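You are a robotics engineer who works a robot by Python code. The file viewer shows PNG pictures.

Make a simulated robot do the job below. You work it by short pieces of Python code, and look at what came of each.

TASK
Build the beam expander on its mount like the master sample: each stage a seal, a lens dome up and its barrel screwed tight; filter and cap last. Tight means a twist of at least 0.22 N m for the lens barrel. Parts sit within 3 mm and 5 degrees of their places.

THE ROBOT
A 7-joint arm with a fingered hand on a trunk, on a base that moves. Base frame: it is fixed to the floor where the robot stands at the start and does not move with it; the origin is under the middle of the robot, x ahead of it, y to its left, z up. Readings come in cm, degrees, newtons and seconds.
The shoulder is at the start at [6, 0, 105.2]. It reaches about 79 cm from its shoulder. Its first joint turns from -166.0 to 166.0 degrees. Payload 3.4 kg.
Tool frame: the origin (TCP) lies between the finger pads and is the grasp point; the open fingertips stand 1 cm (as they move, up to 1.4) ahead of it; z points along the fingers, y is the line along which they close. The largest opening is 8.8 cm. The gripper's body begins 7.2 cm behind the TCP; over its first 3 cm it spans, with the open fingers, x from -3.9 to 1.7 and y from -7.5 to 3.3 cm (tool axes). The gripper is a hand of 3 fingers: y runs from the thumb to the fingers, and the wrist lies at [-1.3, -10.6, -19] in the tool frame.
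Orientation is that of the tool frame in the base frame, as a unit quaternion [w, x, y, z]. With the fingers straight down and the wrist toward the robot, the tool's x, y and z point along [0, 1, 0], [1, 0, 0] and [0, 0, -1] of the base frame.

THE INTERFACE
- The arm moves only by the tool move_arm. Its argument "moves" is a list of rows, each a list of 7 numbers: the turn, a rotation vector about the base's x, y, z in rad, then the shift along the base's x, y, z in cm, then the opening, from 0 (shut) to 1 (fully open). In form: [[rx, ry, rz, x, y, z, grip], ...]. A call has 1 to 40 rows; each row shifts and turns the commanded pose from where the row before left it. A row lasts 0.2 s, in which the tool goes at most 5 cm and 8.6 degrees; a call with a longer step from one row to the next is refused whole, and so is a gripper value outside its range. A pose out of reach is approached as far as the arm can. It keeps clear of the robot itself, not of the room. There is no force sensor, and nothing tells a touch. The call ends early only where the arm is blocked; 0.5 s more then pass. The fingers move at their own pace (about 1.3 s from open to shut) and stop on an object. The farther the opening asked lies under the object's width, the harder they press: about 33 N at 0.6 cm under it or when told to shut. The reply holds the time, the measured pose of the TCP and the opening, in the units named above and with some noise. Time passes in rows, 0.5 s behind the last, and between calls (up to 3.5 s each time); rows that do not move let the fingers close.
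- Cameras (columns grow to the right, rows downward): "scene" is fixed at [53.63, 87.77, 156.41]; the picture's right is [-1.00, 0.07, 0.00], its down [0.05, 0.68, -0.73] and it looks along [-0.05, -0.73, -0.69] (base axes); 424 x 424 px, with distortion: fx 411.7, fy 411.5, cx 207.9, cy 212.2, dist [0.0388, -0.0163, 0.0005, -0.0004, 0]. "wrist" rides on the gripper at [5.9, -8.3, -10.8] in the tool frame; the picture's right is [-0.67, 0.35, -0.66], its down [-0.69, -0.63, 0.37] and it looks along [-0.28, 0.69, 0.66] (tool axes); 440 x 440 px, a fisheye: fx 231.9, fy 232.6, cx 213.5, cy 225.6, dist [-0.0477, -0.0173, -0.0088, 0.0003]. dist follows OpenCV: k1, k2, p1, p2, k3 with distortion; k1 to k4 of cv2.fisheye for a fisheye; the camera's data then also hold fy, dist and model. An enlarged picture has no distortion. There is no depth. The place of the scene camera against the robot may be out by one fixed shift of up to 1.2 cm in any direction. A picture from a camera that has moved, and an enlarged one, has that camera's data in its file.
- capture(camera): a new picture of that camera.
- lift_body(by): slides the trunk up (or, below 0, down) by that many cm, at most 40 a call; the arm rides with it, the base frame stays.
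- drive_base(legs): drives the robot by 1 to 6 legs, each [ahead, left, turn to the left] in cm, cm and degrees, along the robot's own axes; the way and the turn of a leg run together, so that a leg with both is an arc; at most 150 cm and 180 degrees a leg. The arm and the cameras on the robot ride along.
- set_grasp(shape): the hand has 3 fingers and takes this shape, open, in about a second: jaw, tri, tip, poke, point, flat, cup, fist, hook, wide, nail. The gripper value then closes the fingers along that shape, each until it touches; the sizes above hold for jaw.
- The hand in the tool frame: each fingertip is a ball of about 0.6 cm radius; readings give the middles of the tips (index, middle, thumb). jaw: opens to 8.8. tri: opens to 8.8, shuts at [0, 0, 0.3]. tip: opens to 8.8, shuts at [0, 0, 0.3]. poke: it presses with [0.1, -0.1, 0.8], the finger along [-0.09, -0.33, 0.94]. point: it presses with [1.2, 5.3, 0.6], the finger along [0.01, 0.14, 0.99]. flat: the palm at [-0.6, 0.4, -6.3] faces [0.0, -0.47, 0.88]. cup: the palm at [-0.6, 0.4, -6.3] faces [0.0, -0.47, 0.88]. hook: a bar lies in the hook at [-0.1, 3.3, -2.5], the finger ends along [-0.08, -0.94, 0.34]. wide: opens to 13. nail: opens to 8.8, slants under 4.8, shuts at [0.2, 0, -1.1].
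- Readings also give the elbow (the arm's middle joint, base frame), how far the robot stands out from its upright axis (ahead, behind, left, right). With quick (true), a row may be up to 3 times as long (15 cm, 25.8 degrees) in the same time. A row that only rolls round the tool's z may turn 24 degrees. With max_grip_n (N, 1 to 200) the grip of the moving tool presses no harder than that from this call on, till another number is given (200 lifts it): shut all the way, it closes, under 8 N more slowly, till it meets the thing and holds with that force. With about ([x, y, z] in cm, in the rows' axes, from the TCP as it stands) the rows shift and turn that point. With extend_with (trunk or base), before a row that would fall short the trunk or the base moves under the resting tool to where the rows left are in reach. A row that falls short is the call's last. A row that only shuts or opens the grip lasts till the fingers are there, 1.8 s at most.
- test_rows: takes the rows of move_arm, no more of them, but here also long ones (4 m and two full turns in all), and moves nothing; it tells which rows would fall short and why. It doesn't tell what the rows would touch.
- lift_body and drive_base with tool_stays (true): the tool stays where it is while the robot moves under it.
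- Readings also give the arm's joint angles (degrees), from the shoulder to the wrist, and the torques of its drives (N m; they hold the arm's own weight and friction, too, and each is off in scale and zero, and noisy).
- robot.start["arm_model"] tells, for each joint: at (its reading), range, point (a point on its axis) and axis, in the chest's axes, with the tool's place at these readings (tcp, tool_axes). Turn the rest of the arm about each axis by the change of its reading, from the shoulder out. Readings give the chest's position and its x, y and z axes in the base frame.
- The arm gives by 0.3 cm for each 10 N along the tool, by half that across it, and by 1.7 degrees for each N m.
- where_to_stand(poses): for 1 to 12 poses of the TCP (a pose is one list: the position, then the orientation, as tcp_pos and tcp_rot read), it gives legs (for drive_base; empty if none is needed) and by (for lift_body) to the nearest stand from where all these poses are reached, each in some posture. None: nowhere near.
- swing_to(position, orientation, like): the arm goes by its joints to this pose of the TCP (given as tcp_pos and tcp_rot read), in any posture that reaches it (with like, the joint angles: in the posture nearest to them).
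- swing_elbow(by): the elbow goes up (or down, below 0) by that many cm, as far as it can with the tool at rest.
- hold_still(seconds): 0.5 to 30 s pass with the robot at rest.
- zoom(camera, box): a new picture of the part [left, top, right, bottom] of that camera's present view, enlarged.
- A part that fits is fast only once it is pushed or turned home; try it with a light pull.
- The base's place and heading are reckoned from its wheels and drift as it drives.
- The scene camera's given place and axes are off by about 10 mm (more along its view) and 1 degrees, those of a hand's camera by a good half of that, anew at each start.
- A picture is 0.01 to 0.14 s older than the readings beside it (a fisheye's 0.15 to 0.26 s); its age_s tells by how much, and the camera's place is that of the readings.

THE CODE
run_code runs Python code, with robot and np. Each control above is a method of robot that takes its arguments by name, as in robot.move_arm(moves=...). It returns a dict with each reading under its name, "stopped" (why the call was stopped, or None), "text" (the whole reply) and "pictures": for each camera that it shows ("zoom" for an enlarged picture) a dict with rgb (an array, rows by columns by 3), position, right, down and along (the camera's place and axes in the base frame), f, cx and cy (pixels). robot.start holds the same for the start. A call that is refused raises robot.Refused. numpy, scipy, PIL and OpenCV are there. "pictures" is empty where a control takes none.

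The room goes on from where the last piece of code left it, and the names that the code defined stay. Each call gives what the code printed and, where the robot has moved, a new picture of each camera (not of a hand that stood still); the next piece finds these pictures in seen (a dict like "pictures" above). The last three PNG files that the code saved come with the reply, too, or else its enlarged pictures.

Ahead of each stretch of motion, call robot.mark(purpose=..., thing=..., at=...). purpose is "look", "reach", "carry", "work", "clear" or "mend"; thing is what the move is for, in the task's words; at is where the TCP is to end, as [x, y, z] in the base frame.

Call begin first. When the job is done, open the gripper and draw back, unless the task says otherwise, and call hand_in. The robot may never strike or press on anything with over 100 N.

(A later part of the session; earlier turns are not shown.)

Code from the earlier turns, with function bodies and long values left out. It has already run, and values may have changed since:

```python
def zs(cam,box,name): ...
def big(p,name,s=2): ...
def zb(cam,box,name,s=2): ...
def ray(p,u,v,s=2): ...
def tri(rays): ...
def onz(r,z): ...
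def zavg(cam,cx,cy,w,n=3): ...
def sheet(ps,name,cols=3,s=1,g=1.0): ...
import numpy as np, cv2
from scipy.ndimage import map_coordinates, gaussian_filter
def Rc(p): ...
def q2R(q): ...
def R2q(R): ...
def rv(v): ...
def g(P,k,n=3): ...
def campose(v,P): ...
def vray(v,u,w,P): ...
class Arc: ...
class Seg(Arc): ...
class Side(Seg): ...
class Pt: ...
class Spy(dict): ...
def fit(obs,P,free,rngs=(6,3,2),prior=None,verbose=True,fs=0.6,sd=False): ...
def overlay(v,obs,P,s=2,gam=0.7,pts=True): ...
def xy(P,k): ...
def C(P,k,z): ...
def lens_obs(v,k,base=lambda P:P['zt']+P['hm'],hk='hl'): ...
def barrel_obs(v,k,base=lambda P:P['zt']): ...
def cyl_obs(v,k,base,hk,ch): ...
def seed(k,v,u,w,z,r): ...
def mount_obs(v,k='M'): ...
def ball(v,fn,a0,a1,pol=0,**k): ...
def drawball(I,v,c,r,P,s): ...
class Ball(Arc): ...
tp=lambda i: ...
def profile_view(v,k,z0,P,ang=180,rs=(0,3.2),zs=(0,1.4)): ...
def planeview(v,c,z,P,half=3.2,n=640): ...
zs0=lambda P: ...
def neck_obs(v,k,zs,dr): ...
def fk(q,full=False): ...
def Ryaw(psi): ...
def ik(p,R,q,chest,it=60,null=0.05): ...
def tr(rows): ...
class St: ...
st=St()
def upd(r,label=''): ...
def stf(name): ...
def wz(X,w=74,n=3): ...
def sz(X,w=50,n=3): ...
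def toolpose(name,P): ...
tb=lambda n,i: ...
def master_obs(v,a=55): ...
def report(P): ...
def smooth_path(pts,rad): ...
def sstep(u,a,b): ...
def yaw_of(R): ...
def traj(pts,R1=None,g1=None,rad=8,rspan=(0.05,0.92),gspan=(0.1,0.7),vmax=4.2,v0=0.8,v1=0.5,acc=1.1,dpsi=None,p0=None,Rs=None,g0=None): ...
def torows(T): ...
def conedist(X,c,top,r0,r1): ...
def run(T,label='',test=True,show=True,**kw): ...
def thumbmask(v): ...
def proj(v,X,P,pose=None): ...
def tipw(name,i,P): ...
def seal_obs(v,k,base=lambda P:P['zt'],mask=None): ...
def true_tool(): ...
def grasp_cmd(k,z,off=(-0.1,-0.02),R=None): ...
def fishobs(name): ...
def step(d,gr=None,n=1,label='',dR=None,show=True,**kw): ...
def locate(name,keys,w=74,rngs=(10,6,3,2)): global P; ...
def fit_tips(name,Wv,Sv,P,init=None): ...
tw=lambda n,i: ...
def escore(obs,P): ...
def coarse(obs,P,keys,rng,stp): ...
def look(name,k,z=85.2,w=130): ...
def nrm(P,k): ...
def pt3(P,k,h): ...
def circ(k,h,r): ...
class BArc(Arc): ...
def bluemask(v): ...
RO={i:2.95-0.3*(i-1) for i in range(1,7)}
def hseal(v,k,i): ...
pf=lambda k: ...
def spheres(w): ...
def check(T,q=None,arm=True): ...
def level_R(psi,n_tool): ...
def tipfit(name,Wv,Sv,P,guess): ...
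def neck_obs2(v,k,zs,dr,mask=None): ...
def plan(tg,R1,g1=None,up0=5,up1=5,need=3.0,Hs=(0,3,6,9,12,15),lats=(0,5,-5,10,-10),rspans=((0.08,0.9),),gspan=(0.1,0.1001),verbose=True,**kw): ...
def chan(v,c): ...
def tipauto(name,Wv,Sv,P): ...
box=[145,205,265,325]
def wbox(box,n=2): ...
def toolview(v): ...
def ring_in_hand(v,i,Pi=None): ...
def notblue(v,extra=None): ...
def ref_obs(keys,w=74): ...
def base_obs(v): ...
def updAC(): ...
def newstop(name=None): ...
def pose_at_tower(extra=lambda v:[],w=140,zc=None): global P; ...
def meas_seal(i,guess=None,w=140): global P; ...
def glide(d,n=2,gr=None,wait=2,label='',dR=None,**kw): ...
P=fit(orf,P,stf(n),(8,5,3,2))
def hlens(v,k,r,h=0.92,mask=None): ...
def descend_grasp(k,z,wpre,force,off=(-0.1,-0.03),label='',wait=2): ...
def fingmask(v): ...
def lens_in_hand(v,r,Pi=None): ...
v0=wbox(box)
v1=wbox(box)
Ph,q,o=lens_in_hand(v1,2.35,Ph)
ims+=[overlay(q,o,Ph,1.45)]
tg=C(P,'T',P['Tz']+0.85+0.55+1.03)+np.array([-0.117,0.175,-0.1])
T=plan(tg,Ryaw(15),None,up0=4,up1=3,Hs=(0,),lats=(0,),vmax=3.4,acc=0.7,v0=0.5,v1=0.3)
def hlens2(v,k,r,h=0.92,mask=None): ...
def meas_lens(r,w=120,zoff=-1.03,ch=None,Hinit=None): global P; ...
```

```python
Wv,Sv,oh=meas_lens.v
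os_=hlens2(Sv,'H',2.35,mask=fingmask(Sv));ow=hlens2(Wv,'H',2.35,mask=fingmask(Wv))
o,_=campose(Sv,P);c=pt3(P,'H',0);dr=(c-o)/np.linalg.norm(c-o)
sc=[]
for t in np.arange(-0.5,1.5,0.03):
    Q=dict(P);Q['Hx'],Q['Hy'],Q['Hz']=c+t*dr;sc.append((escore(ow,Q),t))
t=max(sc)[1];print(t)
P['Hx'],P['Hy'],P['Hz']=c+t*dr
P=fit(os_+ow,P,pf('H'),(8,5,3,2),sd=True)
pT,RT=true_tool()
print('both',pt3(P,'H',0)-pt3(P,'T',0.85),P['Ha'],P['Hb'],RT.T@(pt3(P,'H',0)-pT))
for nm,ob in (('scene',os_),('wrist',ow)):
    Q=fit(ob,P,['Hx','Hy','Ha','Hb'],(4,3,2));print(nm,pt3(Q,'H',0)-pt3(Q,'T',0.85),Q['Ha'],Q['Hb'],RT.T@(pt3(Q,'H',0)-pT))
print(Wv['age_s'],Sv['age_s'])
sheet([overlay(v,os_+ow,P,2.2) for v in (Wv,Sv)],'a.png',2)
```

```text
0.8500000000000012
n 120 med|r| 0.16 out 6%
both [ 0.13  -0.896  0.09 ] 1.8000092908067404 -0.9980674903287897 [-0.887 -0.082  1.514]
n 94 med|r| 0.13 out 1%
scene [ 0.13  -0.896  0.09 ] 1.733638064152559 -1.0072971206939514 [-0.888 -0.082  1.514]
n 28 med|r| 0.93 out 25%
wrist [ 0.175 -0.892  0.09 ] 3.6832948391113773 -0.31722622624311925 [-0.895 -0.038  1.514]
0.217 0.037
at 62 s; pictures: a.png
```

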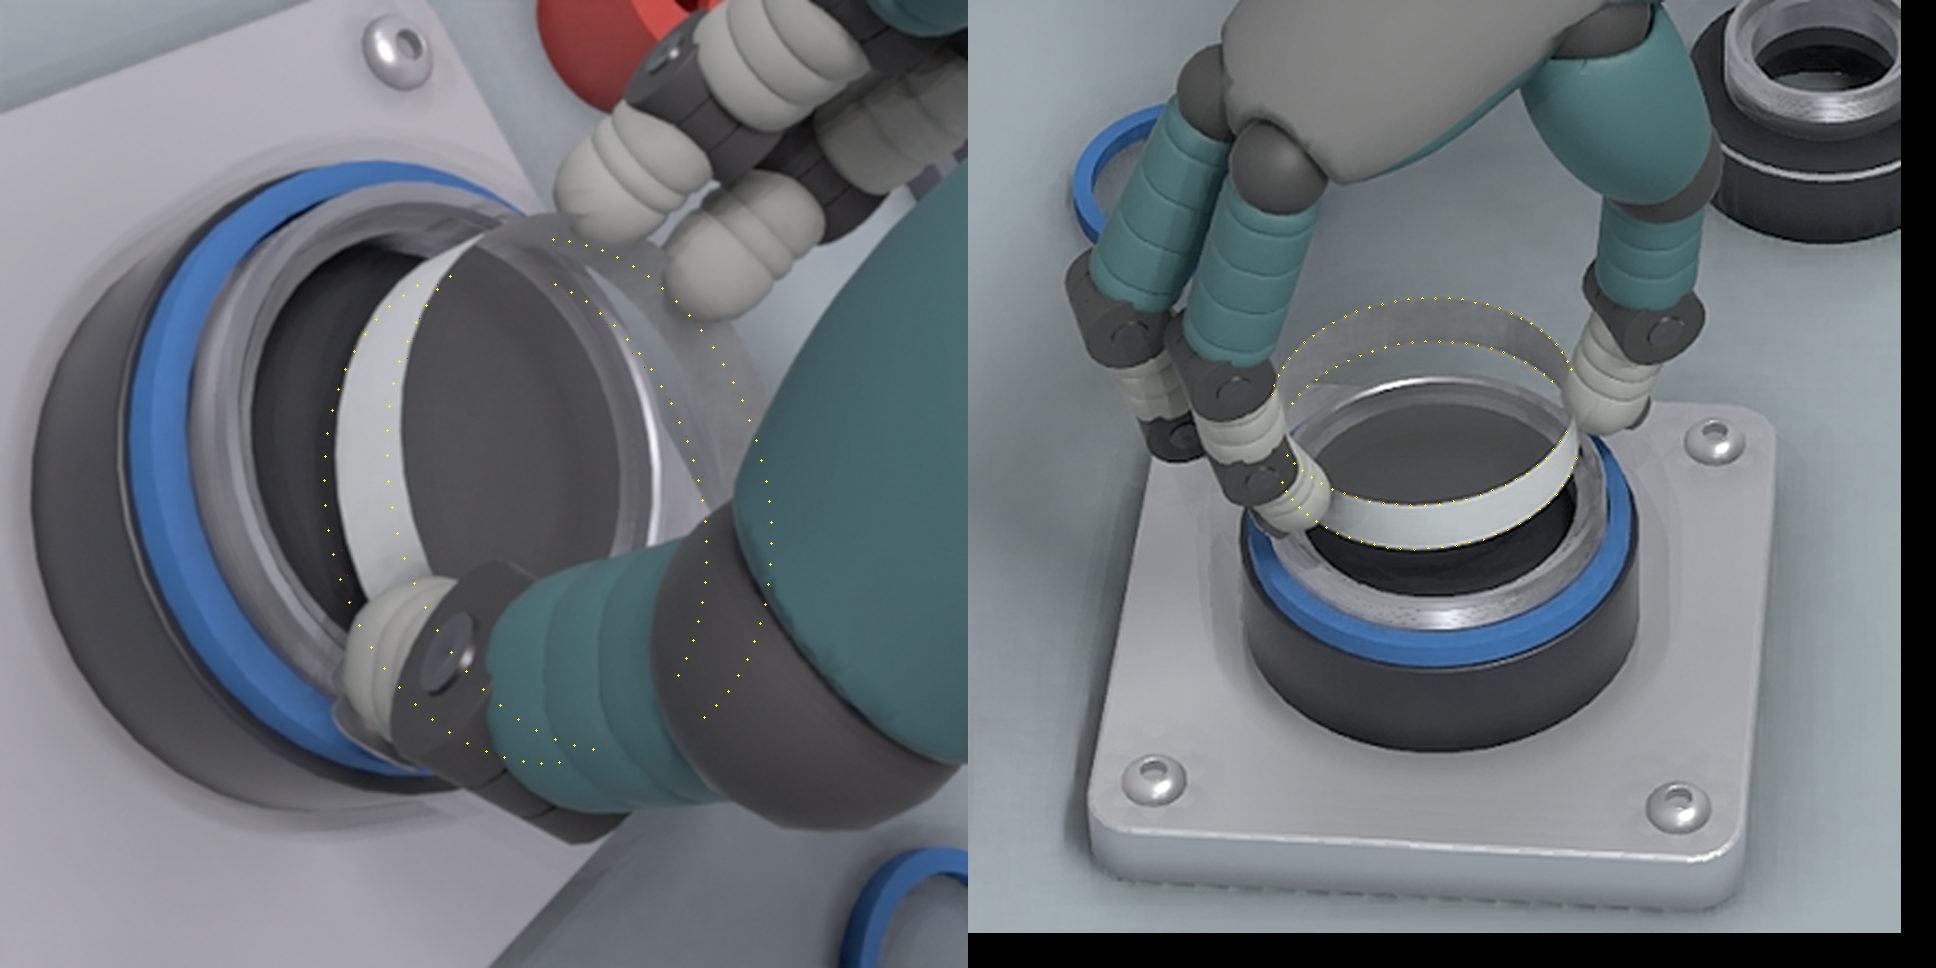

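```python
def fingmask2(v,name=None,tipsel=(0,1,2)):
    name=name or st.stop
    I=np.asarray(v['rgb'],np.float32)
    teal=cv2.morphologyEx((((I[...,1]-I[...,0])>0.28*I[...,1])&(I[...,2]-I[...,1]<14)&(I[...,1]>25)).astype(np.uint8),cv2.MORPH_OPEN,np.ones((7,7),np.uint8))
    M=cv2.dilate(teal,np.ones((13,13),np.uint8))
    p,R=toolpose(name,P);o,_=campose(v,P)
    for i in tipsel:
        t=tipw(name,i,P);sg=-1 if i==2 else 1
        for q,r in ((t,0.78),(t+R@np.array([0,sg*0.4,-0.9]),0.85),(t+R@np.array([0,sg*0.7,-1.7]),1.0),(t+R@np.array([0,sg*0.8,-2.6]),1.0)):
            u=proj(v,q,P)[0];cv2.circle(M,(int(u[0]),int(u[1])),int(r*v['f']/((q-o)@Rc(v)[2])),1,-1)
    ok=M==0
    return lambda e: ok[np.clip(e[:,1].astype(int),0,ok.shape[0]-1),np.clip(e[:,0].astype(int),0,ok.shape[1]-1)]
def hlens3(v,k,r,h=0.92,mask=None):
    return [Arc(v,circ(k,0,r),-75,75,-1,mask=mask),Arc(v,circ(k,h,r),-65,65,1,mask=mask),Arc(v,circ(k,h,r),100,260,0,thr=1.0,mask=mask),Arc(v,circ(k,0,r),120,240,0,mask=mask,thr=1.0)]
ow=hlens3(Wv,'H',2.35,mask=fingmask2(Wv));os_=hlens3(Sv,'H',2.35,mask=fingmask2(Sv))
P['Hx'],P['Hy'],P['Hz']=c+0.45*dr;P['Ha']=1.7;P['Hb']=-1
Q=coarse(ow[:2],P,['Hx','Hy'],0.5,0.03);Q=fit(ow,Q,['Hx','Hy'],(5,3));Q=fit(ow,Q,pf('H'),(5,3,2),sd=True)
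print('wrist',pt3(Q,'H',0)-pt3(Q,'T',0.85),Q['Ha'],Q['Hb'],RT.T@(pt3(Q,'H',0)-pT),Q['_sd'])
Q2=fit(os_,Q,['Hx','Hy','Ha','Hb'],(10,6,4,3,2));print('scene at that height',pt3(Q2,'H',0)-pt3(Q2,'T',0.85),Q2['Ha'],Q2['Hb'],RT.T@(pt3(Q2,'H',0)-pT))
sheet([overlay(Wv,ow,Q,2.2),overlay(Sv,os_,Q2,2.2)],'a.png',2)
```

```text
n 47 med|r| 0.84 out 23%
n 47 med|r| 0.14 out 2%
wrist [ 0.064 -0.709  0.543] 1.1759108586224534 -1.9415590549038508 [-0.69  -0.098  1.061] {'Hx': 0.06013014444826894, 'Hy': 0.013680826117057126, 'Hz': 0.06827557330489166, 'Ha': 0.323743919107895, 'Hb': 0.34589689059121476}
n 84 med|r| 0.10 out 1%
scene at that height [ 0.139 -0.419  0.543] 1.7985693140930492 -1.417728356535299 [-0.43   0.049  1.06 ]
at 62 s; pictures: a.png
```

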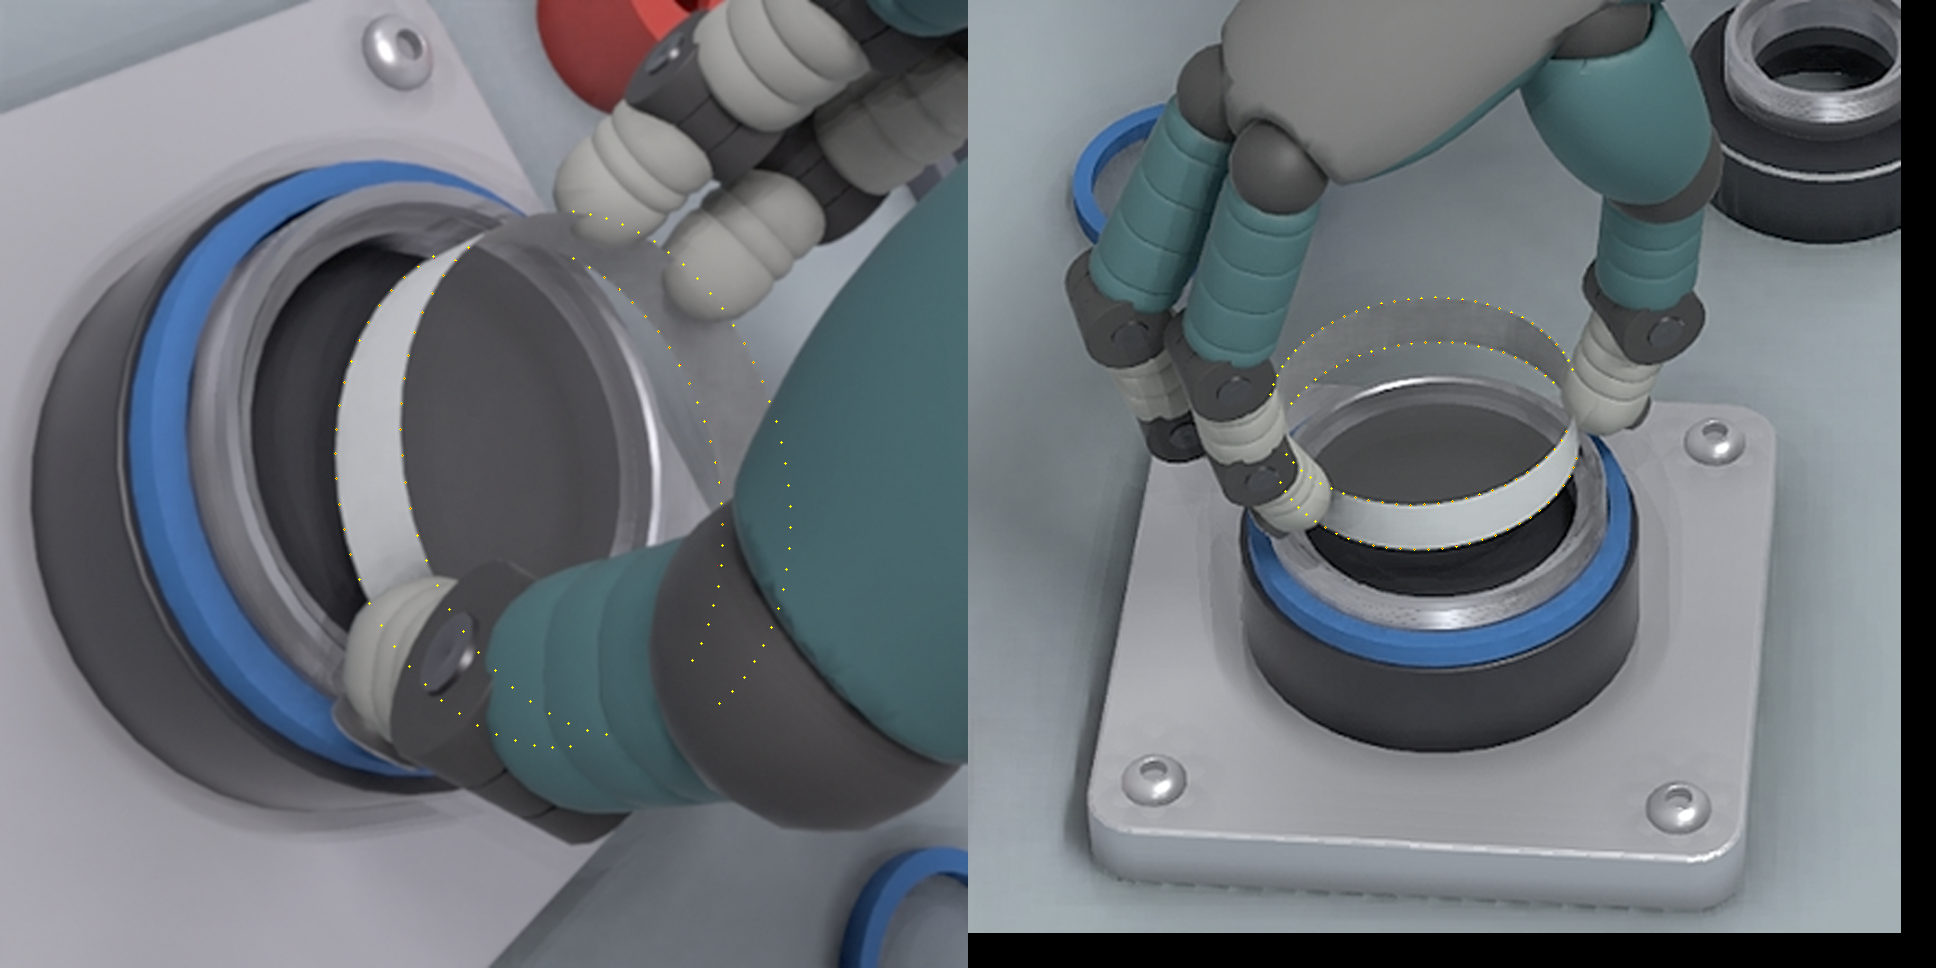

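```python
def meas_lens(r,w=120,Hinit=(-0.1,-0.03,1.03),rng=0.2):
    global P
    Wv,Sv,ot=pose_at_tower(w=w,zc=P['Tz']+1.3)
    pT,RT=true_tool()
    gz=pT+RT@np.array(Hinit)
    P.update(Hx=gz[0],Hy=gz[1],Hz=gz[2],Ha=0,Hb=0)
    ow=hlens3(Wv,'H',r,mask=fingmask2(Wv));os_=hlens3(Sv,'H',r,mask=fingmask2(Sv));oh=ow+os_
    if rng: P=coarse(ow[:2]+os_[:3],P,['Hx','Hy','Hz'],rng,0.04)
    P=fit(oh,P,pf('H'),(5,3,2),sd=True)
    d=pt3(P,'H',0)-pt3(P,'T',0.85); st.inhand=RT.T@(pt3(P,'H',0)-pT)
    print('rim bottom from neck top',d,'tilt',round(P['Ha'],2),round(P['Hb'],2),'in tool',st.inhand,'sd',[round(P['_sd'][k],3) for k in pf('H')])
    sheet([overlay(v,oh+ot,P,2.2) for v in (Wv,Sv)],'a.png',2)
    meas_lens.v=(Wv,Sv,ow,os_)
    return d
robot.mark(purpose='mend',thing='lens of stage 1',at=[52.45,18.05,90.1])
p=st.cp+np.array([-0.12,0.65,0])
run([(p+[0,0,-0.15],st.cR,0),(p+[0,0,-0.4],st.cR,0),(p+[0,0,-0.4],st.cR,0)],'lens over seat',test=False,max_grip_n=3)
d=meas_lens(2.35,Hinit=(-0.7,-0.03,1.2),rng=0.36)
```

```text
lens over seat t 62.8 tcp [52.32 18.08 89.93] err [-0.01 -0.18 -0.07] rot err [-0.18  0.14 -0.05] w 4.01 tips [[0.42, 2.6, 0.37], [-0.9, 2.69, 0.32], [-0.03, -2.87, 0.24]] q [-80.2, -11.0, -68.6, 133.9, -26.5, 14.6, 17.0] tq [0.22, -0.8, 0.03, -5.08, -0.05, -0.28, 0.0]
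tool [52.393 18.195 89.939] true-cmd [ 0.061 -0.067 -0.057] tilt [-0.123  0.076  0.006]
n 136 med|r| 0.25 out 2%
rim bottom from neck top [-0.094  0.081 -0.074] tilt 1.95 -2.6 in tool [-0.673 -0.094  1.099] sd [0.007, 0.008, 0.009, 0.147, 0.158]
at 63 s; pictures: scene, wrist, a.png
```

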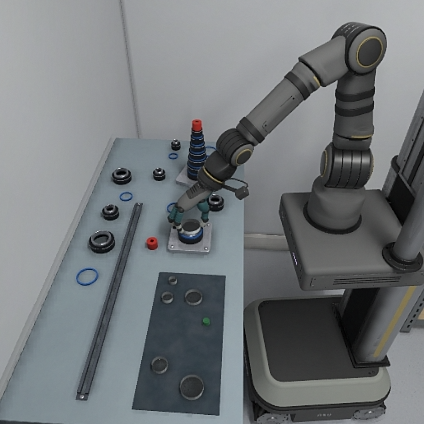

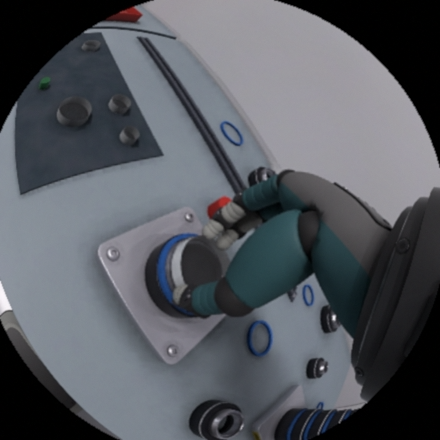

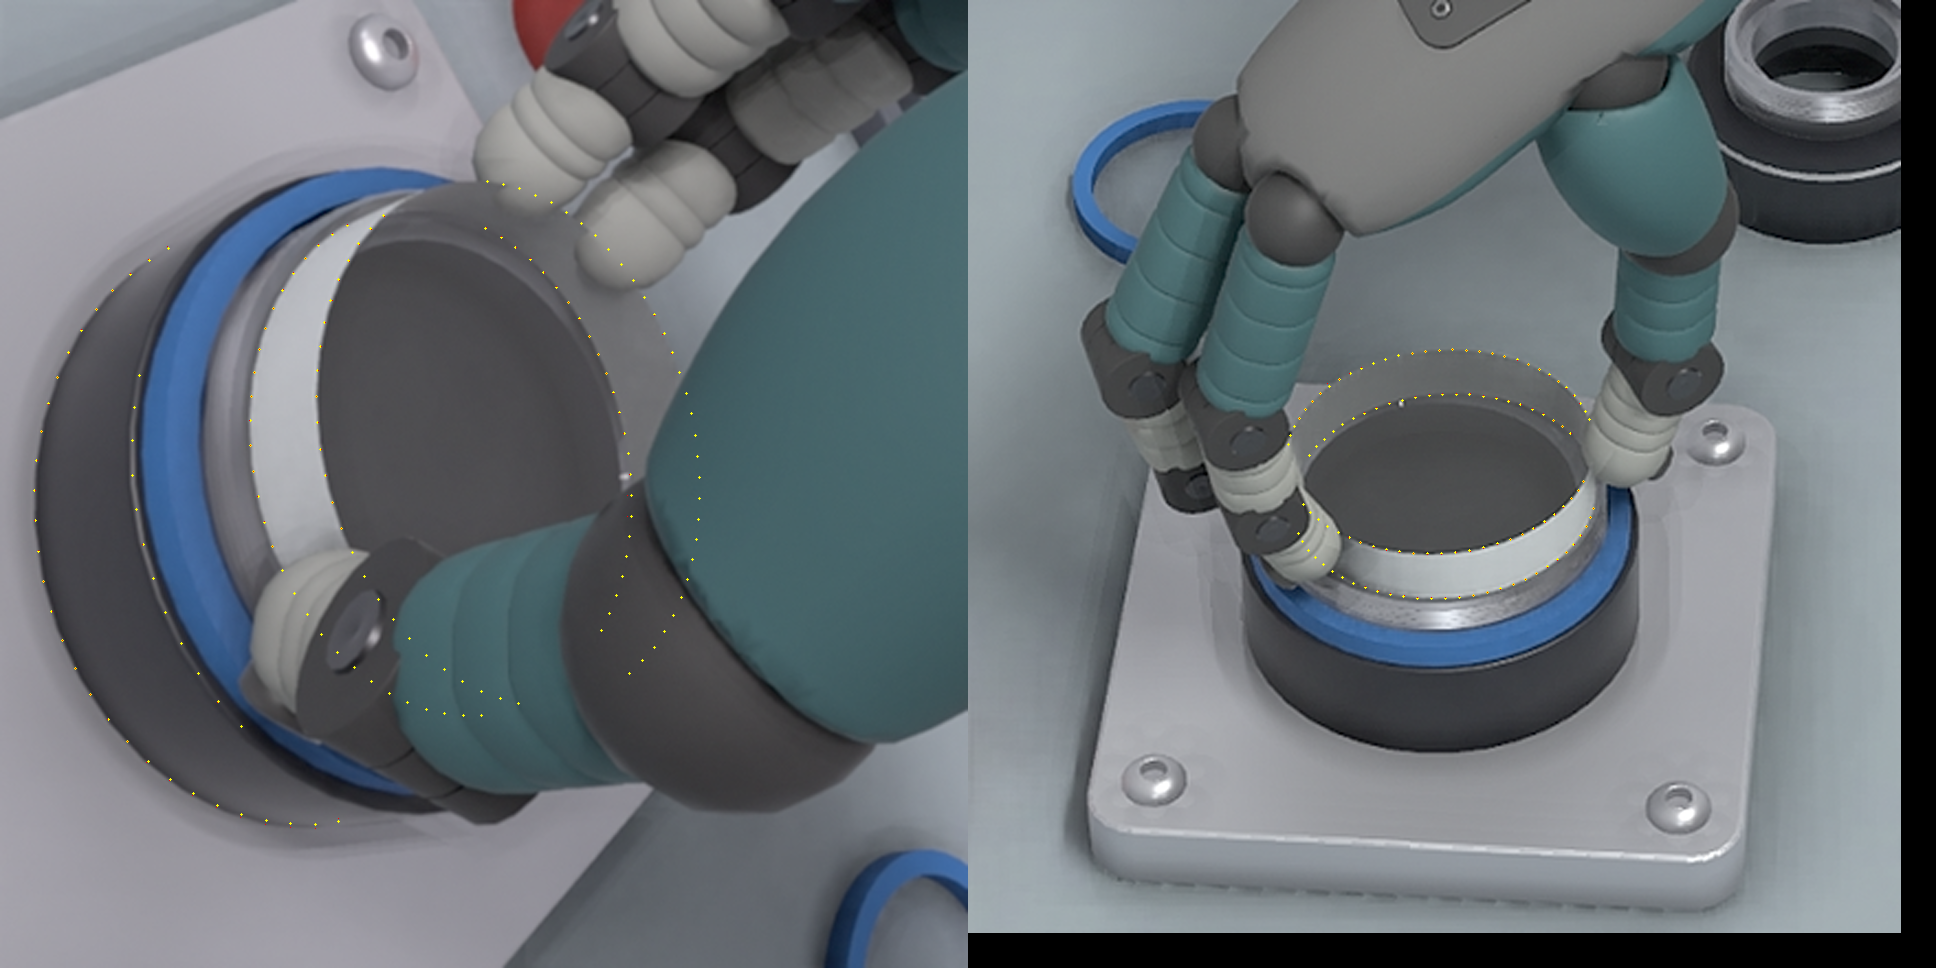

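```python
robot.mark(purpose='carry',thing='lens of stage 1',at=[52.45,18.1,89.85])
glide([0.10,-0.09,-0.06],1,wait=3,label='seat')
d=meas_lens(2.35,Hinit=st.inhand,rng=0.12)
```

```text
seat t 63.7 tcp [52.49 18.01 89.86] err [ 0.06 -0.16 -0.08] rot err [-0.18  0.14 -0.05] w 4.09 tips [[0.52, 2.52, 0.29], [-0.9, 2.69, 0.32], [-0.03, -2.87, 0.24]] q [-81.5, -10.8, -70.0, 133.6, -25.8, 14.5, 16.3] tq [0.59, -0.47, -0.07, -5.04, -0.1, -0.5, 0.0]
tool [52.543 18.137 89.934] true-cmd [ 0.11  -0.035 -0.001] tilt [-0.107  0.091  0.014]
n 138 med|r| 0.23 out 4%
rim bottom from neck top [ 0.045  0.035 -0.073] tilt 0.74 -2.24 in tool [-0.659 -0.1    1.092] sd [0.007, 0.007, 0.009, 0.175, 0.151]
at 64 s; pictures: scene, wrist, a.png
```

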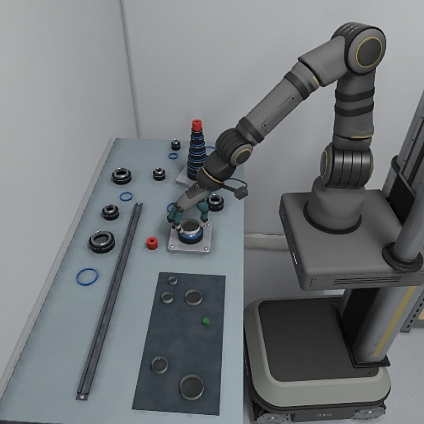

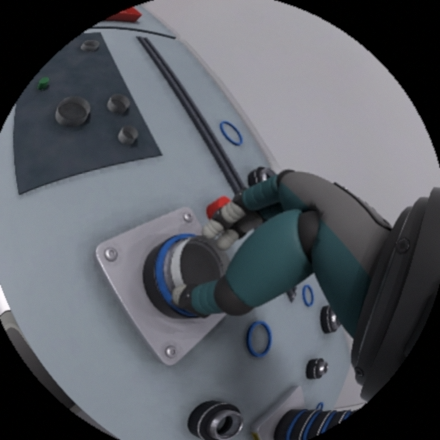

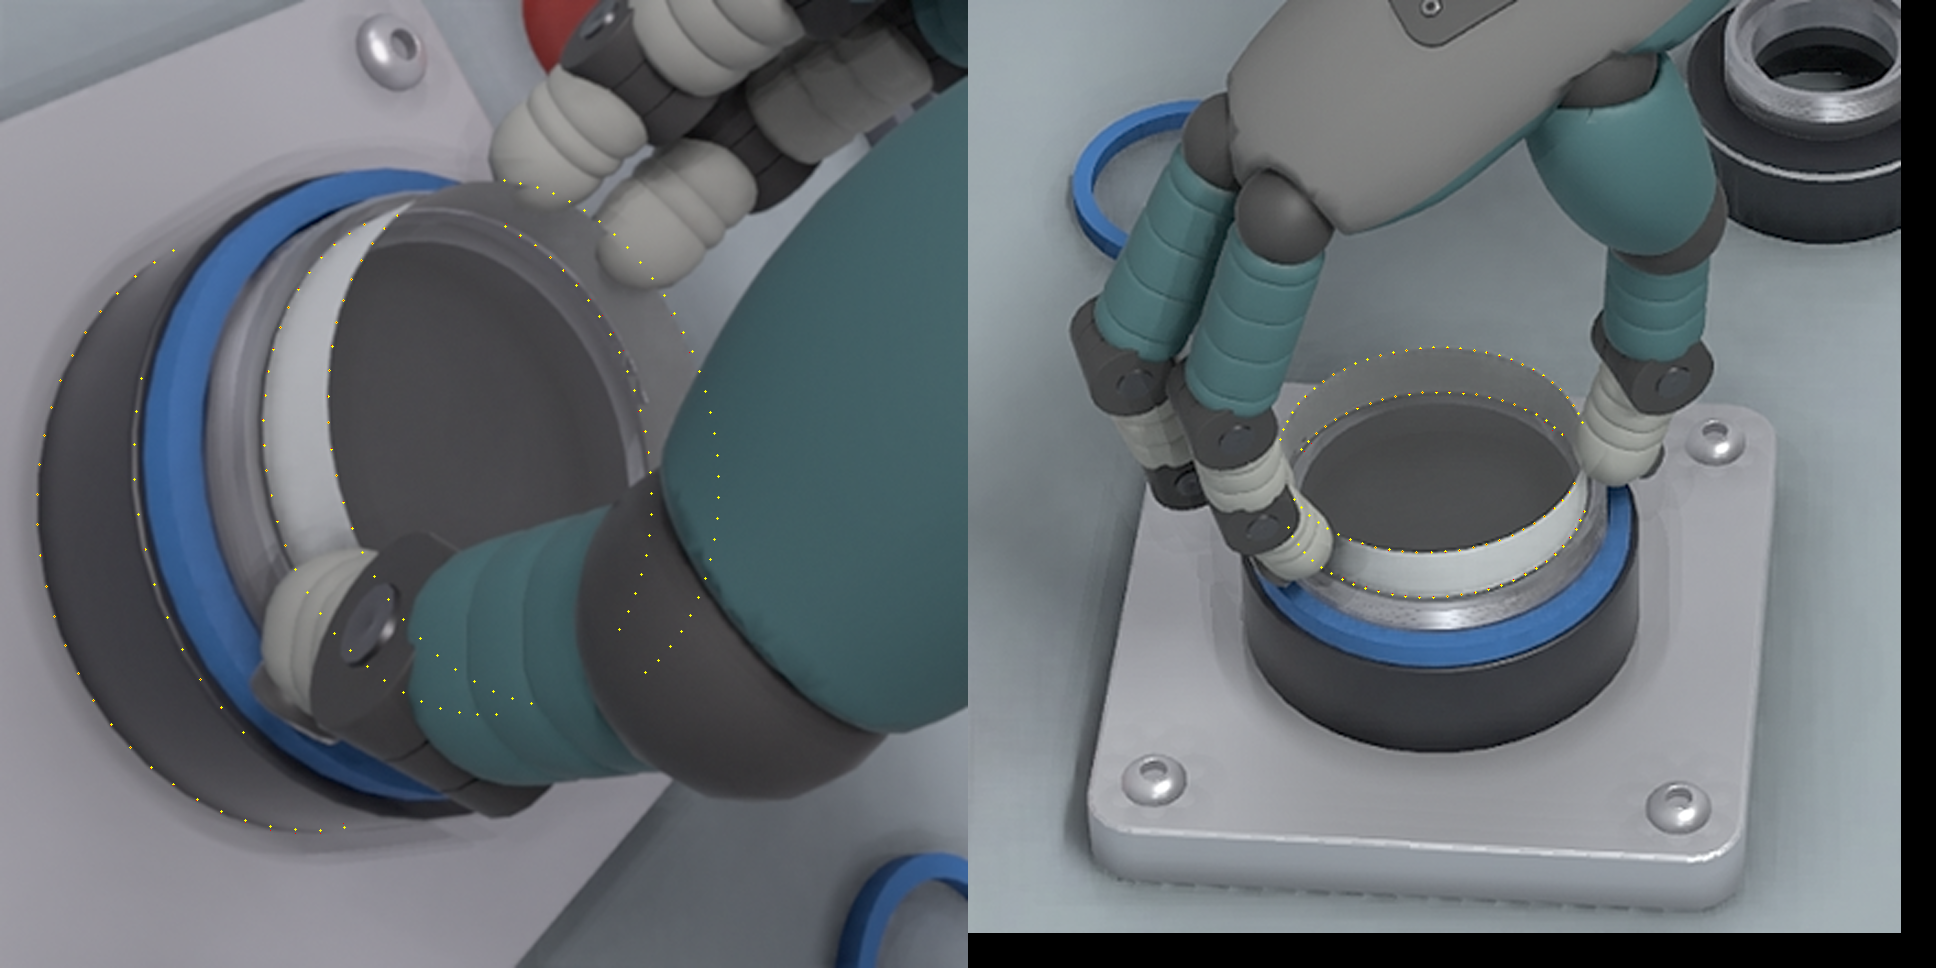

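```python
glide([-0.035,-0.04,-0.15],1,wait=2,label='seat')
d=meas_lens(2.35,Hinit=st.inhand,rng=0.12)
```

```text
seat t 64.4 tcp [52.34 18.07 89.81] err [-0.06 -0.06  0.02] rot err [-0.18  0.14 -0.05] w 4.09 tips [[0.52, 2.52, 0.29], [-0.9, 2.69, 0.32], [-0.03, -2.87, 0.24]] q [-81.5, -10.8, -70.2, 133.8, -25.8, 14.2, 16.2] tq [0.6, -0.44, -0.11, -5.03, -0.08, -0.42, 0.03]
tool [52.5   18.09  89.819] true-cmd [ 0.102 -0.042  0.034] tilt [-0.106  0.063  0.026]
n 111 med|r| 0.50 out 21%
rim bottom from neck top [ 0.015 -0.081 -0.199] tilt 0.41 0.22 in tool [-0.73  -0.106  1.104] sd [0.009, 0.012, 0.012, 0.191, 0.238]
at 64 s; pictures: scene, wrist, a.png
```

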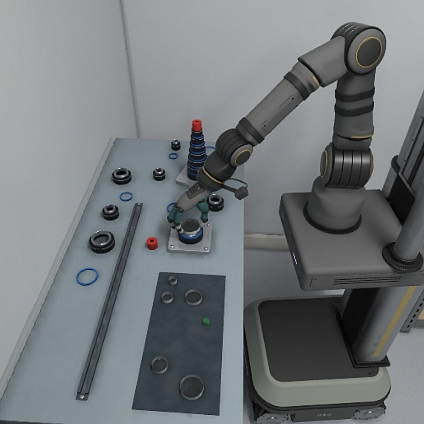

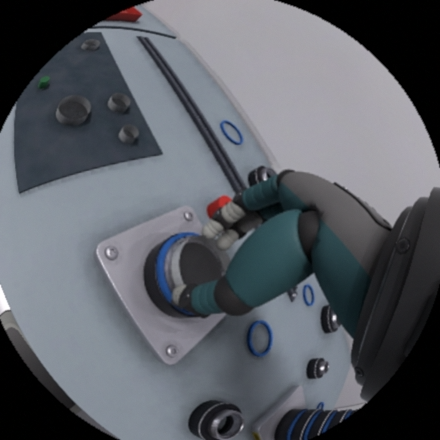

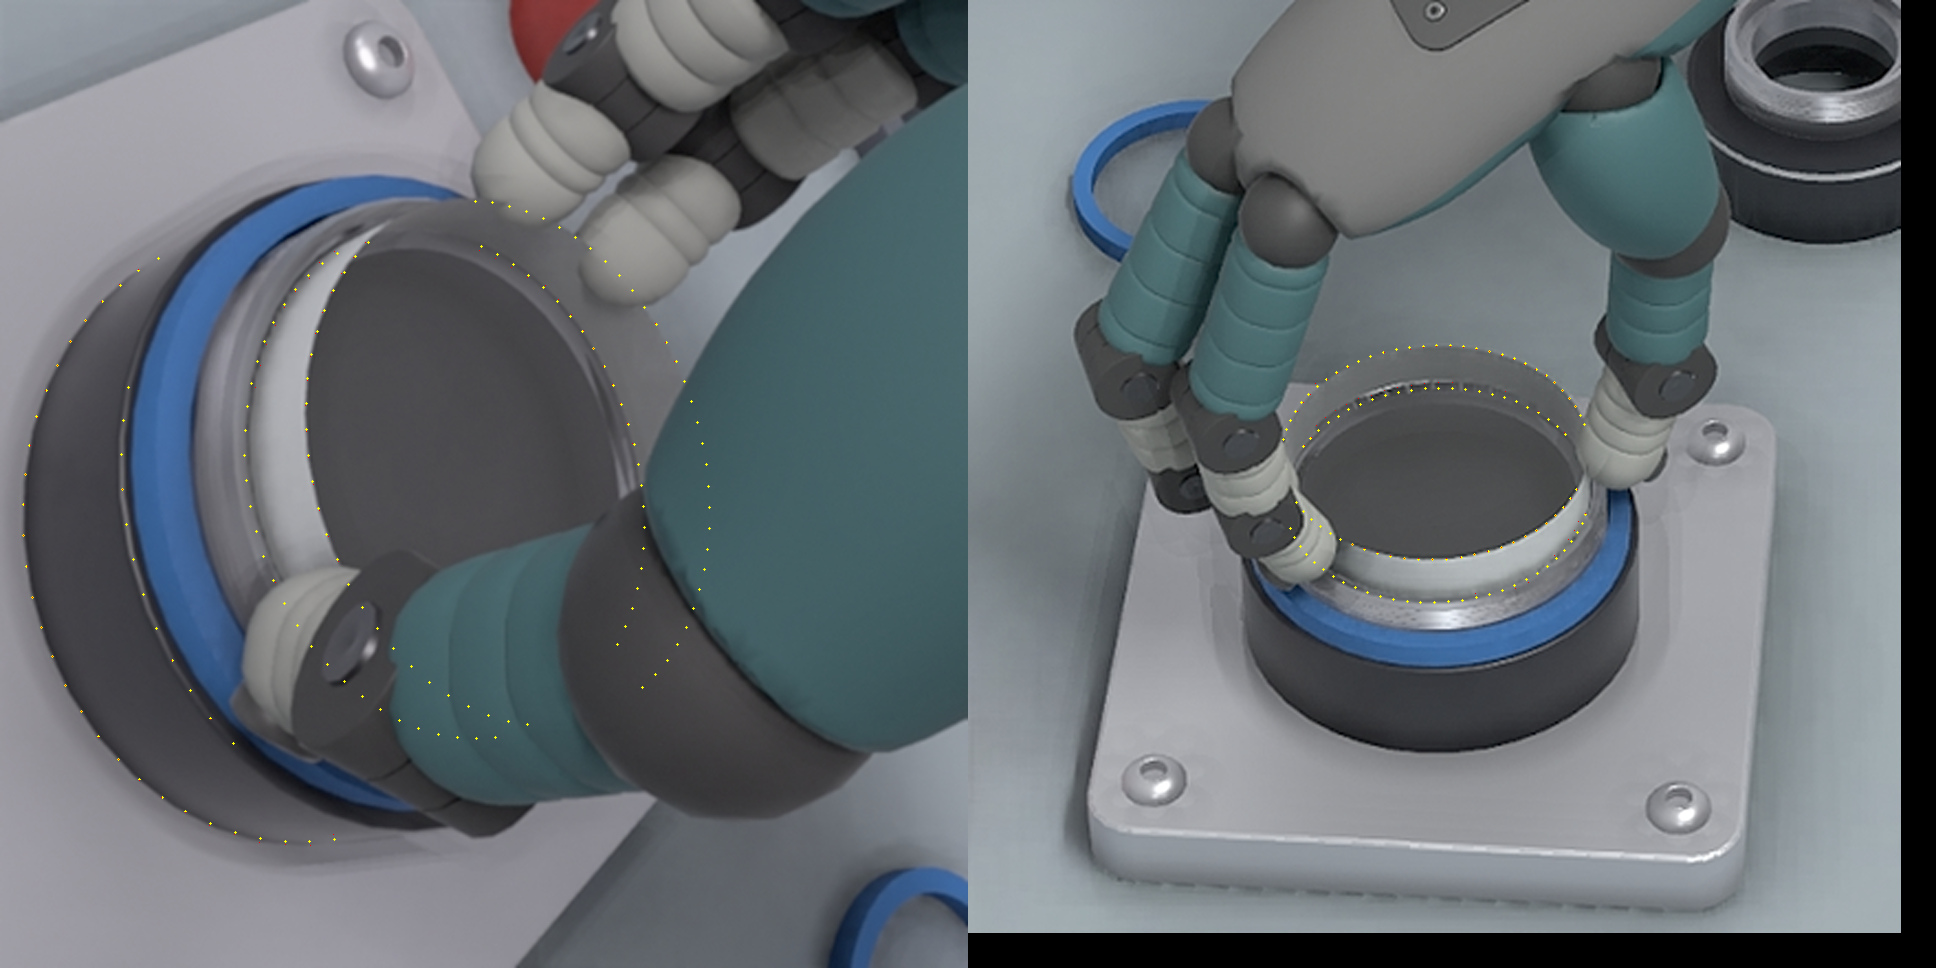

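```python
robot.mark(purpose='clear',thing='lens of stage 1',at=[52.4,18.1,93.0])
step([0,0,0],6.0/8.8,1,'release',show=False);st.held=0;st.tower=89.9
robot.mark(purpose='reach',thing='barrel of stage 1',at=[73.8,18.1,86.35])
tg=C(P,'B1',89.3)+np.array([-0.12,0.2,0])
T=plan(tg,Ryaw(20),7.2/8.8,up0=3.5,up1=2.5,Hs=(0,),lats=(0,),gspan=(0.2,0.2001))
run(T+[T[-1]],'hover B1')
def loc(keys,show=None):
    global P
    n=newstop();Vr,orf=ref_obs(keys)
    P=coarse(orf,P,stf(n)[:3],0.2,0.1);P=fit(orf,P,stf(n),(8,5,3,2));print('tool',true_tool()[0],'true-cmd',true_tool()[0]-st.cp)
    return Vr,orf
Vr,orf=loc(['S3','cap','L5','L6','S5','B4'])
def seated_lens(i,v=None):
    r=RO[i]-0.6;v=v or sz(pt3(P,'T',1.0),44,4)
    Q=dict(P);Q.update(Hx=P['Tx'],Hy=P['Ty'],Hz=P['Tz']+0.85-0.19,Ha=0,Hb=0)
    o=hlens3(v,'H',r)[1:3];Q=fit(o,Q,['Hx','Hz','Ha','Hb'],(4,3,2))
    print('seated lens',pt3(Q,'H',0)-pt3(Q,'T',0.85),'tilt',round(Q['Ha'],2),round(Q['Hb'],2));return overlay(v,o,Q,2)
vb=wz(C(P,'B1',86),130)
sheet([seated_lens(1),overlay(vb,barrel_obs(vb,'B1'),P,2)],'a.png',2)
```

```text
plan rows 9 H,lat,rs (0, 0, (0.08, 0.9)) {'master': 11.6, 'tower': 2.0, 'wall': 1.7, 'reach': 49.8, 'j6': 17.1, 'elz': 115.4} {'master': (8, 18), 'wall': (8, 6), 'tower': (2, 2)} [-154.  -49. -132.   75.  -40.   35.    6.]
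hover B1 t 68.5 tcp [73.61 18.24 89.08] err [-0.03 -0.01 -0.22] rot err [-0.09  0.07  0.2 ] w 7.31 tips [[0.53, 4.23, 0.3], [-0.9, 4.24, 0.31], [-0.05, -4.33, 0.21]] q [-149.8, -54.8, -121.5, 74.2, -53.6, 38.9, 11.8] tq [0.57, 8.23, 2.37, -4.09, -0.08, -0.47, 0.02]
n 352 med|r| 0.29 out 2%
tool [73.739 18.22  89.108] true-cmd [ 0.102 -0.03  -0.192]
n 58 med|r| 0.08 out 0%
seated lens [ 0.002  0.    -0.128] tilt 0.05 -0.19
at 69 s; pictures: scene, wrist, a.png
```

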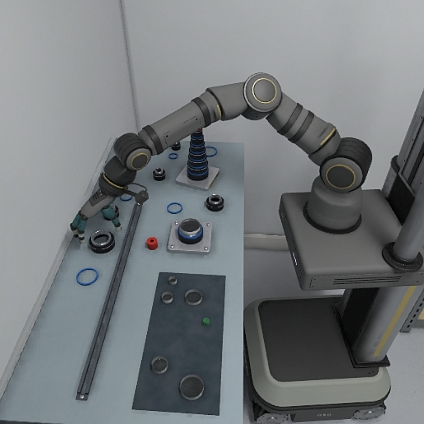

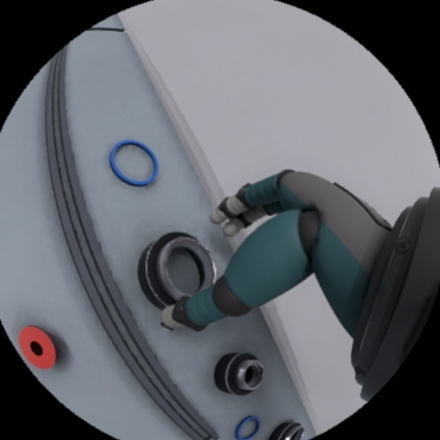

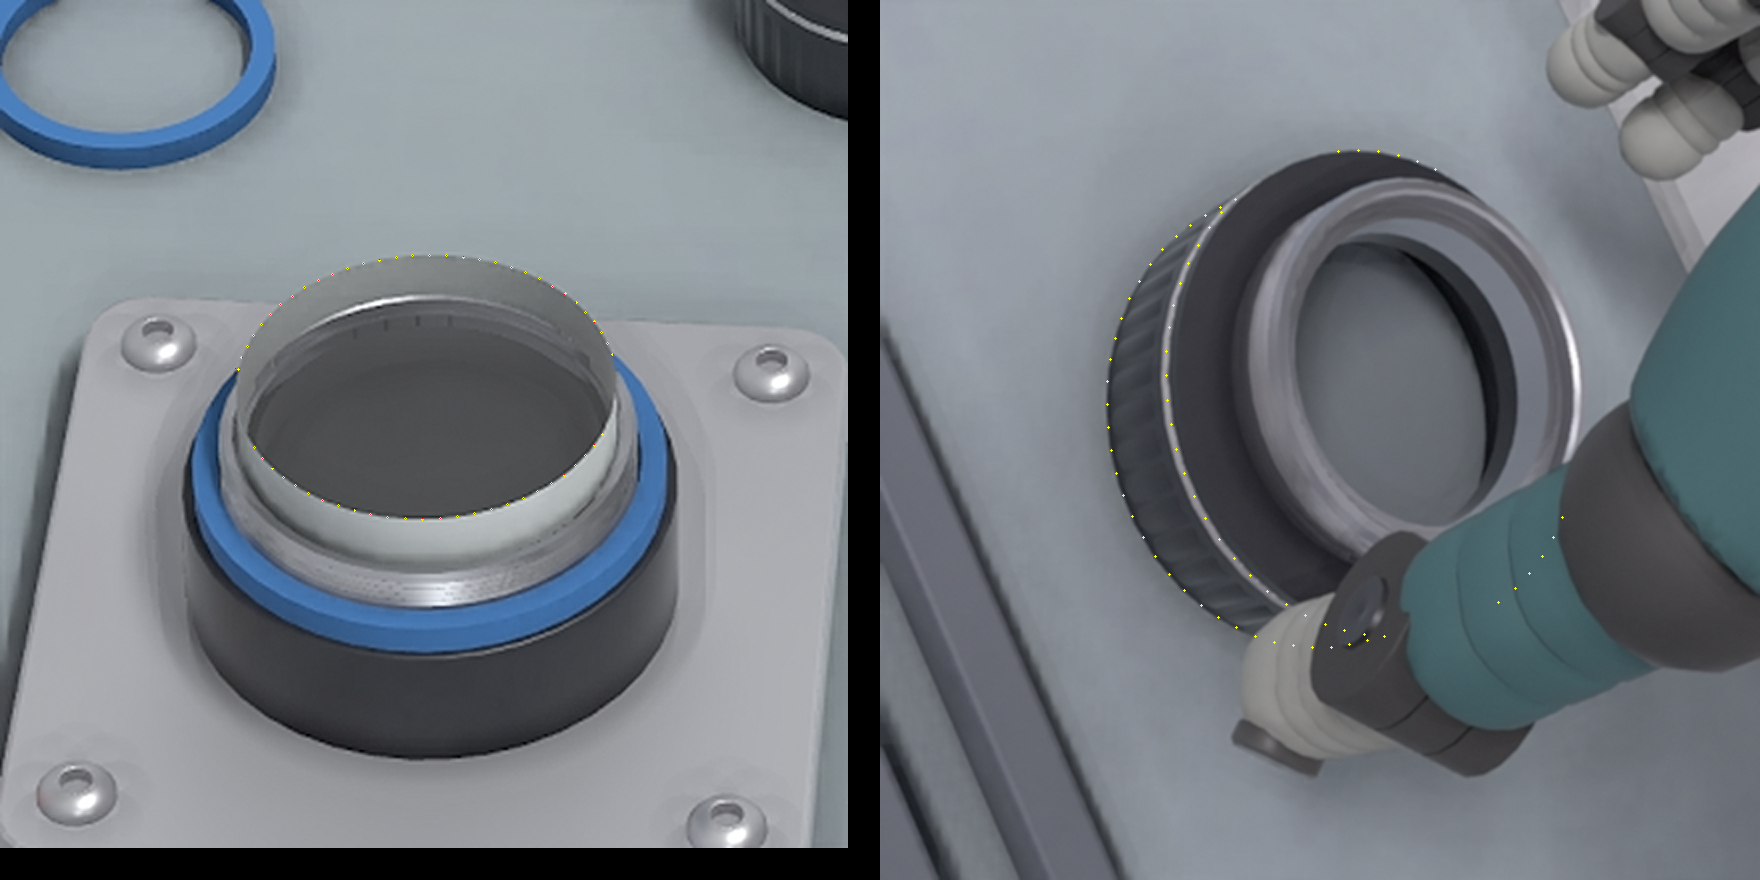

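```python
descend_grasp('B1',86.32,7.2,3.5,off=(0.0,-0.03),wait=1)
def hbarrel(v,k,r,mask=None):
    return [Arc(v,circ(k,0,r),-78,78,1,mask=mask),Arc(v,circ(k,1.5,r),-65,65,'ridge',mask=mask),Arc(v,circ(k,1.75,r),95,125,1,mask=mask),Arc(v,circ(k,1.75,r),-125,-95,1,mask=mask)]
n=newstop();v=wbox([135,195,275,335]);q=toolview(v);Pq=dict(P);Pq.update(Hx=0,Hy=0,Hz=-1.26,Ha=0,Hb=0)
o=hbarrel(q,'H',2.95);Pq=coarse(o,Pq,['Hx','Hy'],0.3,0.04);Pq=fit(o,Pq,['Hx','Hy'],(5,3,2));print([Pq[k] for k in pf('H')])
sheet([overlay(q,o,Pq,2)],'a.png',1)
st.held=3.0
for psi in (100,125):
    tg=C(P,'T',P['Tz']+0.85+1.15+1.26)+np.array([-0.1,0.07,0])
    T=plan(tg,Ryaw(psi),None,up0=5,up1=2,Hs=(0,),lats=(0,),rspans=((0.15,0.95),),vmax=3.4,acc=0.7,v0=0.5,v1=0.3)
    rows=torows(T);print(robot.test_rows(moves=rows+[[0,0,0,0,0,-1.6,0]]+[[0,0,np.radians(-20),0,0,0,0]]*15)['text'][:330])
    T2=[(tg-[0,0,1.6],Ryaw(psi-10*j),0) for j in range(29)];print(check(T2,check.q))
```

```text
at [73.8  17.82 86.49] w 7.31
close B1 t 71.5 tcp [73.8  17.84 86.48] err [ 0.12 -0.25 -0.03] rot err [-0.09  0.07  0.11] w 5.4 tips [[0.48, 3.13, 0.34], [-0.87, 2.97, 0.32], [0.03, -3.66, 0.28]] q [-150.1, -56.8, -123.6, 75.4, -55.6, 35.6, 13.0] tq [0.08, 7.91, 2.26, -3.98, -0.07, -0.49, 0.04]
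n 46 med|r| 0.25 out 11%
[np.float64(0.20566945616373933), np.float64(0.3071867791561635), -1.26, 0, 0]
plan rows 16 H,lat,rs (0, 0, (0.15, 0.95)) {'master': 4.9, 'tower': 0.3, 'wall': 2.1, 'reach': 49.4, 'j6': 36.3, 'elz': 108.7} {'master': (15, 17), 'wall': (0, 6), 'tower': (11, 14)} [-118.  -71.  -85.  101.  -38.   73.  -65.]
would fall short: row 32 (row 32: joint 6, 7 at its end (1 is at the shoulder); short by 0.1 cm and 6.0 degrees; another posture of the arm reaches the last pose; with extend_with the robot looks for a place from which the rows are in reach)
fingertips at the last pose, as now bent (base frame): [[49.5, 17.9, 89.4], [50.0, 19.2,
({'master': 3.9, 'tower': 8.2, 'wall': 14.5, 'reach': 49.3, 'j6': 15.0, 'elz': 108.1}, {'master': (0, 17), 'wall': (28, 12), 'tower': (0, 10)}, array([-39.,  47., -45.,  76.,  28., 107., 172.]))
plan rows 19 H,lat,rs (0, 0, (0.15, 0.95)) {'master': 3.1, 'tower': 0.2, 'wall': 2.1, 'reach': 49.4, 'j6': 36.3, 'elz': 107.2} {'master': (18, 19), 'wall': (0, 6), 'tower': (14, 14)} [-128.  -75.  -86.   90.  -38.   91.  -84.]
every row is in reach
fingertips at the last pose, as now bent (base frame): [[49.5, 16.6, 89.4], [49.5, 18.0, 89.4], [56.1, 17.7, 89.4]]
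({'master': 2.4, 'tower': 8.1, 'wall': 15.6, 'reach': 48.8, 'j6': 15.3, 'elz': 106.6}, {'master': (0, 19), 'wall': (28, 13), 'tower': (0, 10)}, array([-44.,  45., -43.,  78.,  15., 103., 154.]))
at 72 s; pictures: scene, wrist, a.png
```

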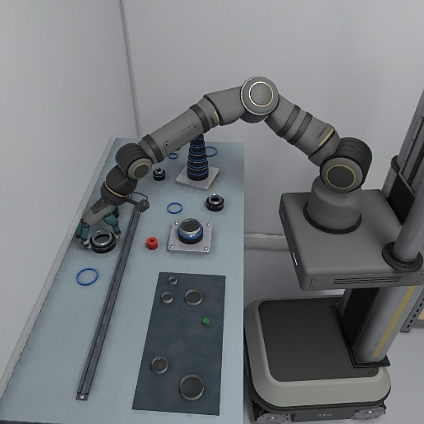

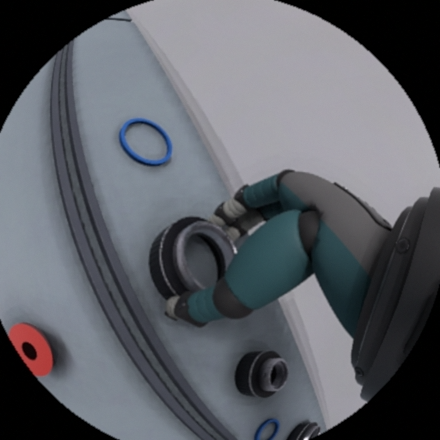

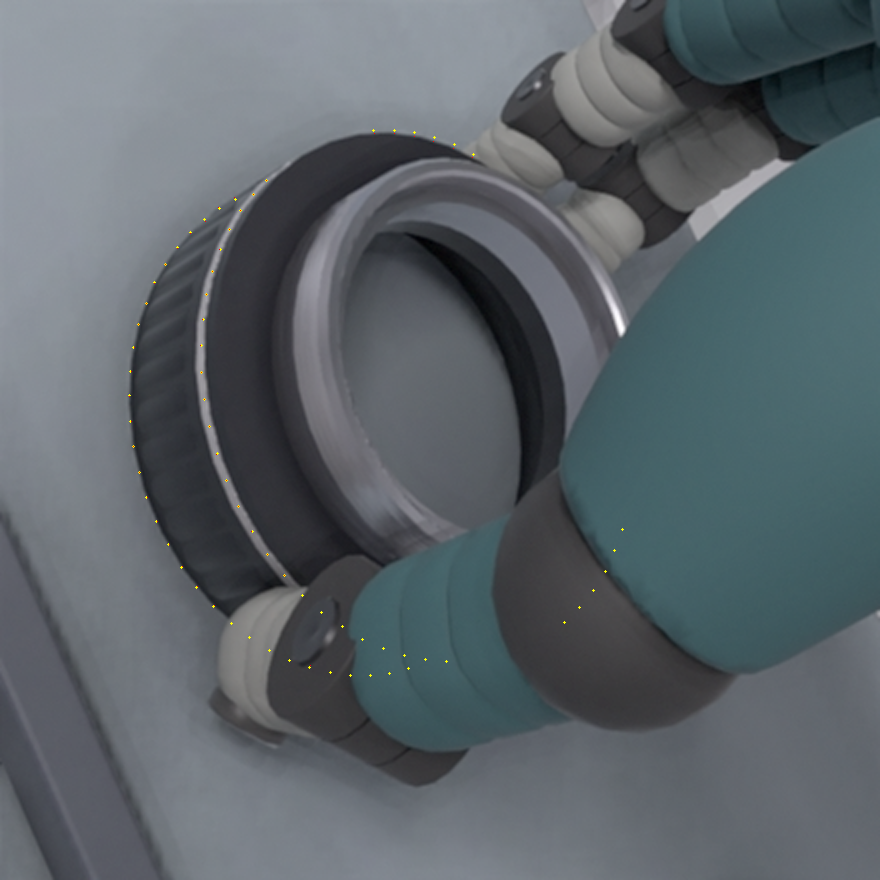

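```python
robot.mark(purpose='carry',thing='barrel of stage 1',at=[52.57,17.44,90.3])
def barrel_in_hand(r,Pi=None,z=-1.35):
    v=wbox([135,195,275,335]);q=toolview(v);Pq=dict(P) if Pi is None else dict(Pi)
    o=hbarrel(q,'H',r)
    if Pi is None: Pq.update(Hx=0,Hy=0,Hz=z,Ha=0,Hb=0);Pq=coarse(o,Pq,['Hx','Hy'],0.4,0.04)
    Pq=fit(o,Pq,['Hx','Hy','Ha','Hb'],(8,5,3,2),{'Ha':(0,1),'Hb':(0,1)},verbose=False);print('  in hand',np.array([Pq[k] for k in pf('H')]));return Pq
Ph=barrel_in_hand(2.95)
run([(st.cp+np.array([0,0,z]),st.cR,st.g) for z in (0.3,1.0,2.0)],'lift B1',test=False)
Ph=barrel_in_hand(2.95,Ph)
```

```text
in hand [ 0.175  0.263 -1.35   0.313 -0.142]
lift B1 t 72.7 tcp [73.81 17.92 88.71] err [ 0.13 -0.17  0.2 ] rot err [-0.09  0.07  0.11] w 5.25 tips [[0.54, 3.02, 0.32], [-0.91, 2.86, 0.4], [0.08, -3.52, 0.25]] q [-149.6, -55.6, -121.6, 74.0, -54.2, 38.5, 11.7] tq [-0.21, 7.72, 2.61, -4.18, 0.0, -0.42, -0.04]
  in hand [ 0.282  0.285 -1.35  -0.939 -0.265]
at 74 s; pictures: scene, wrist, 1054_zoom.png, 1056_zoom.png, 1057_zoom.png
```

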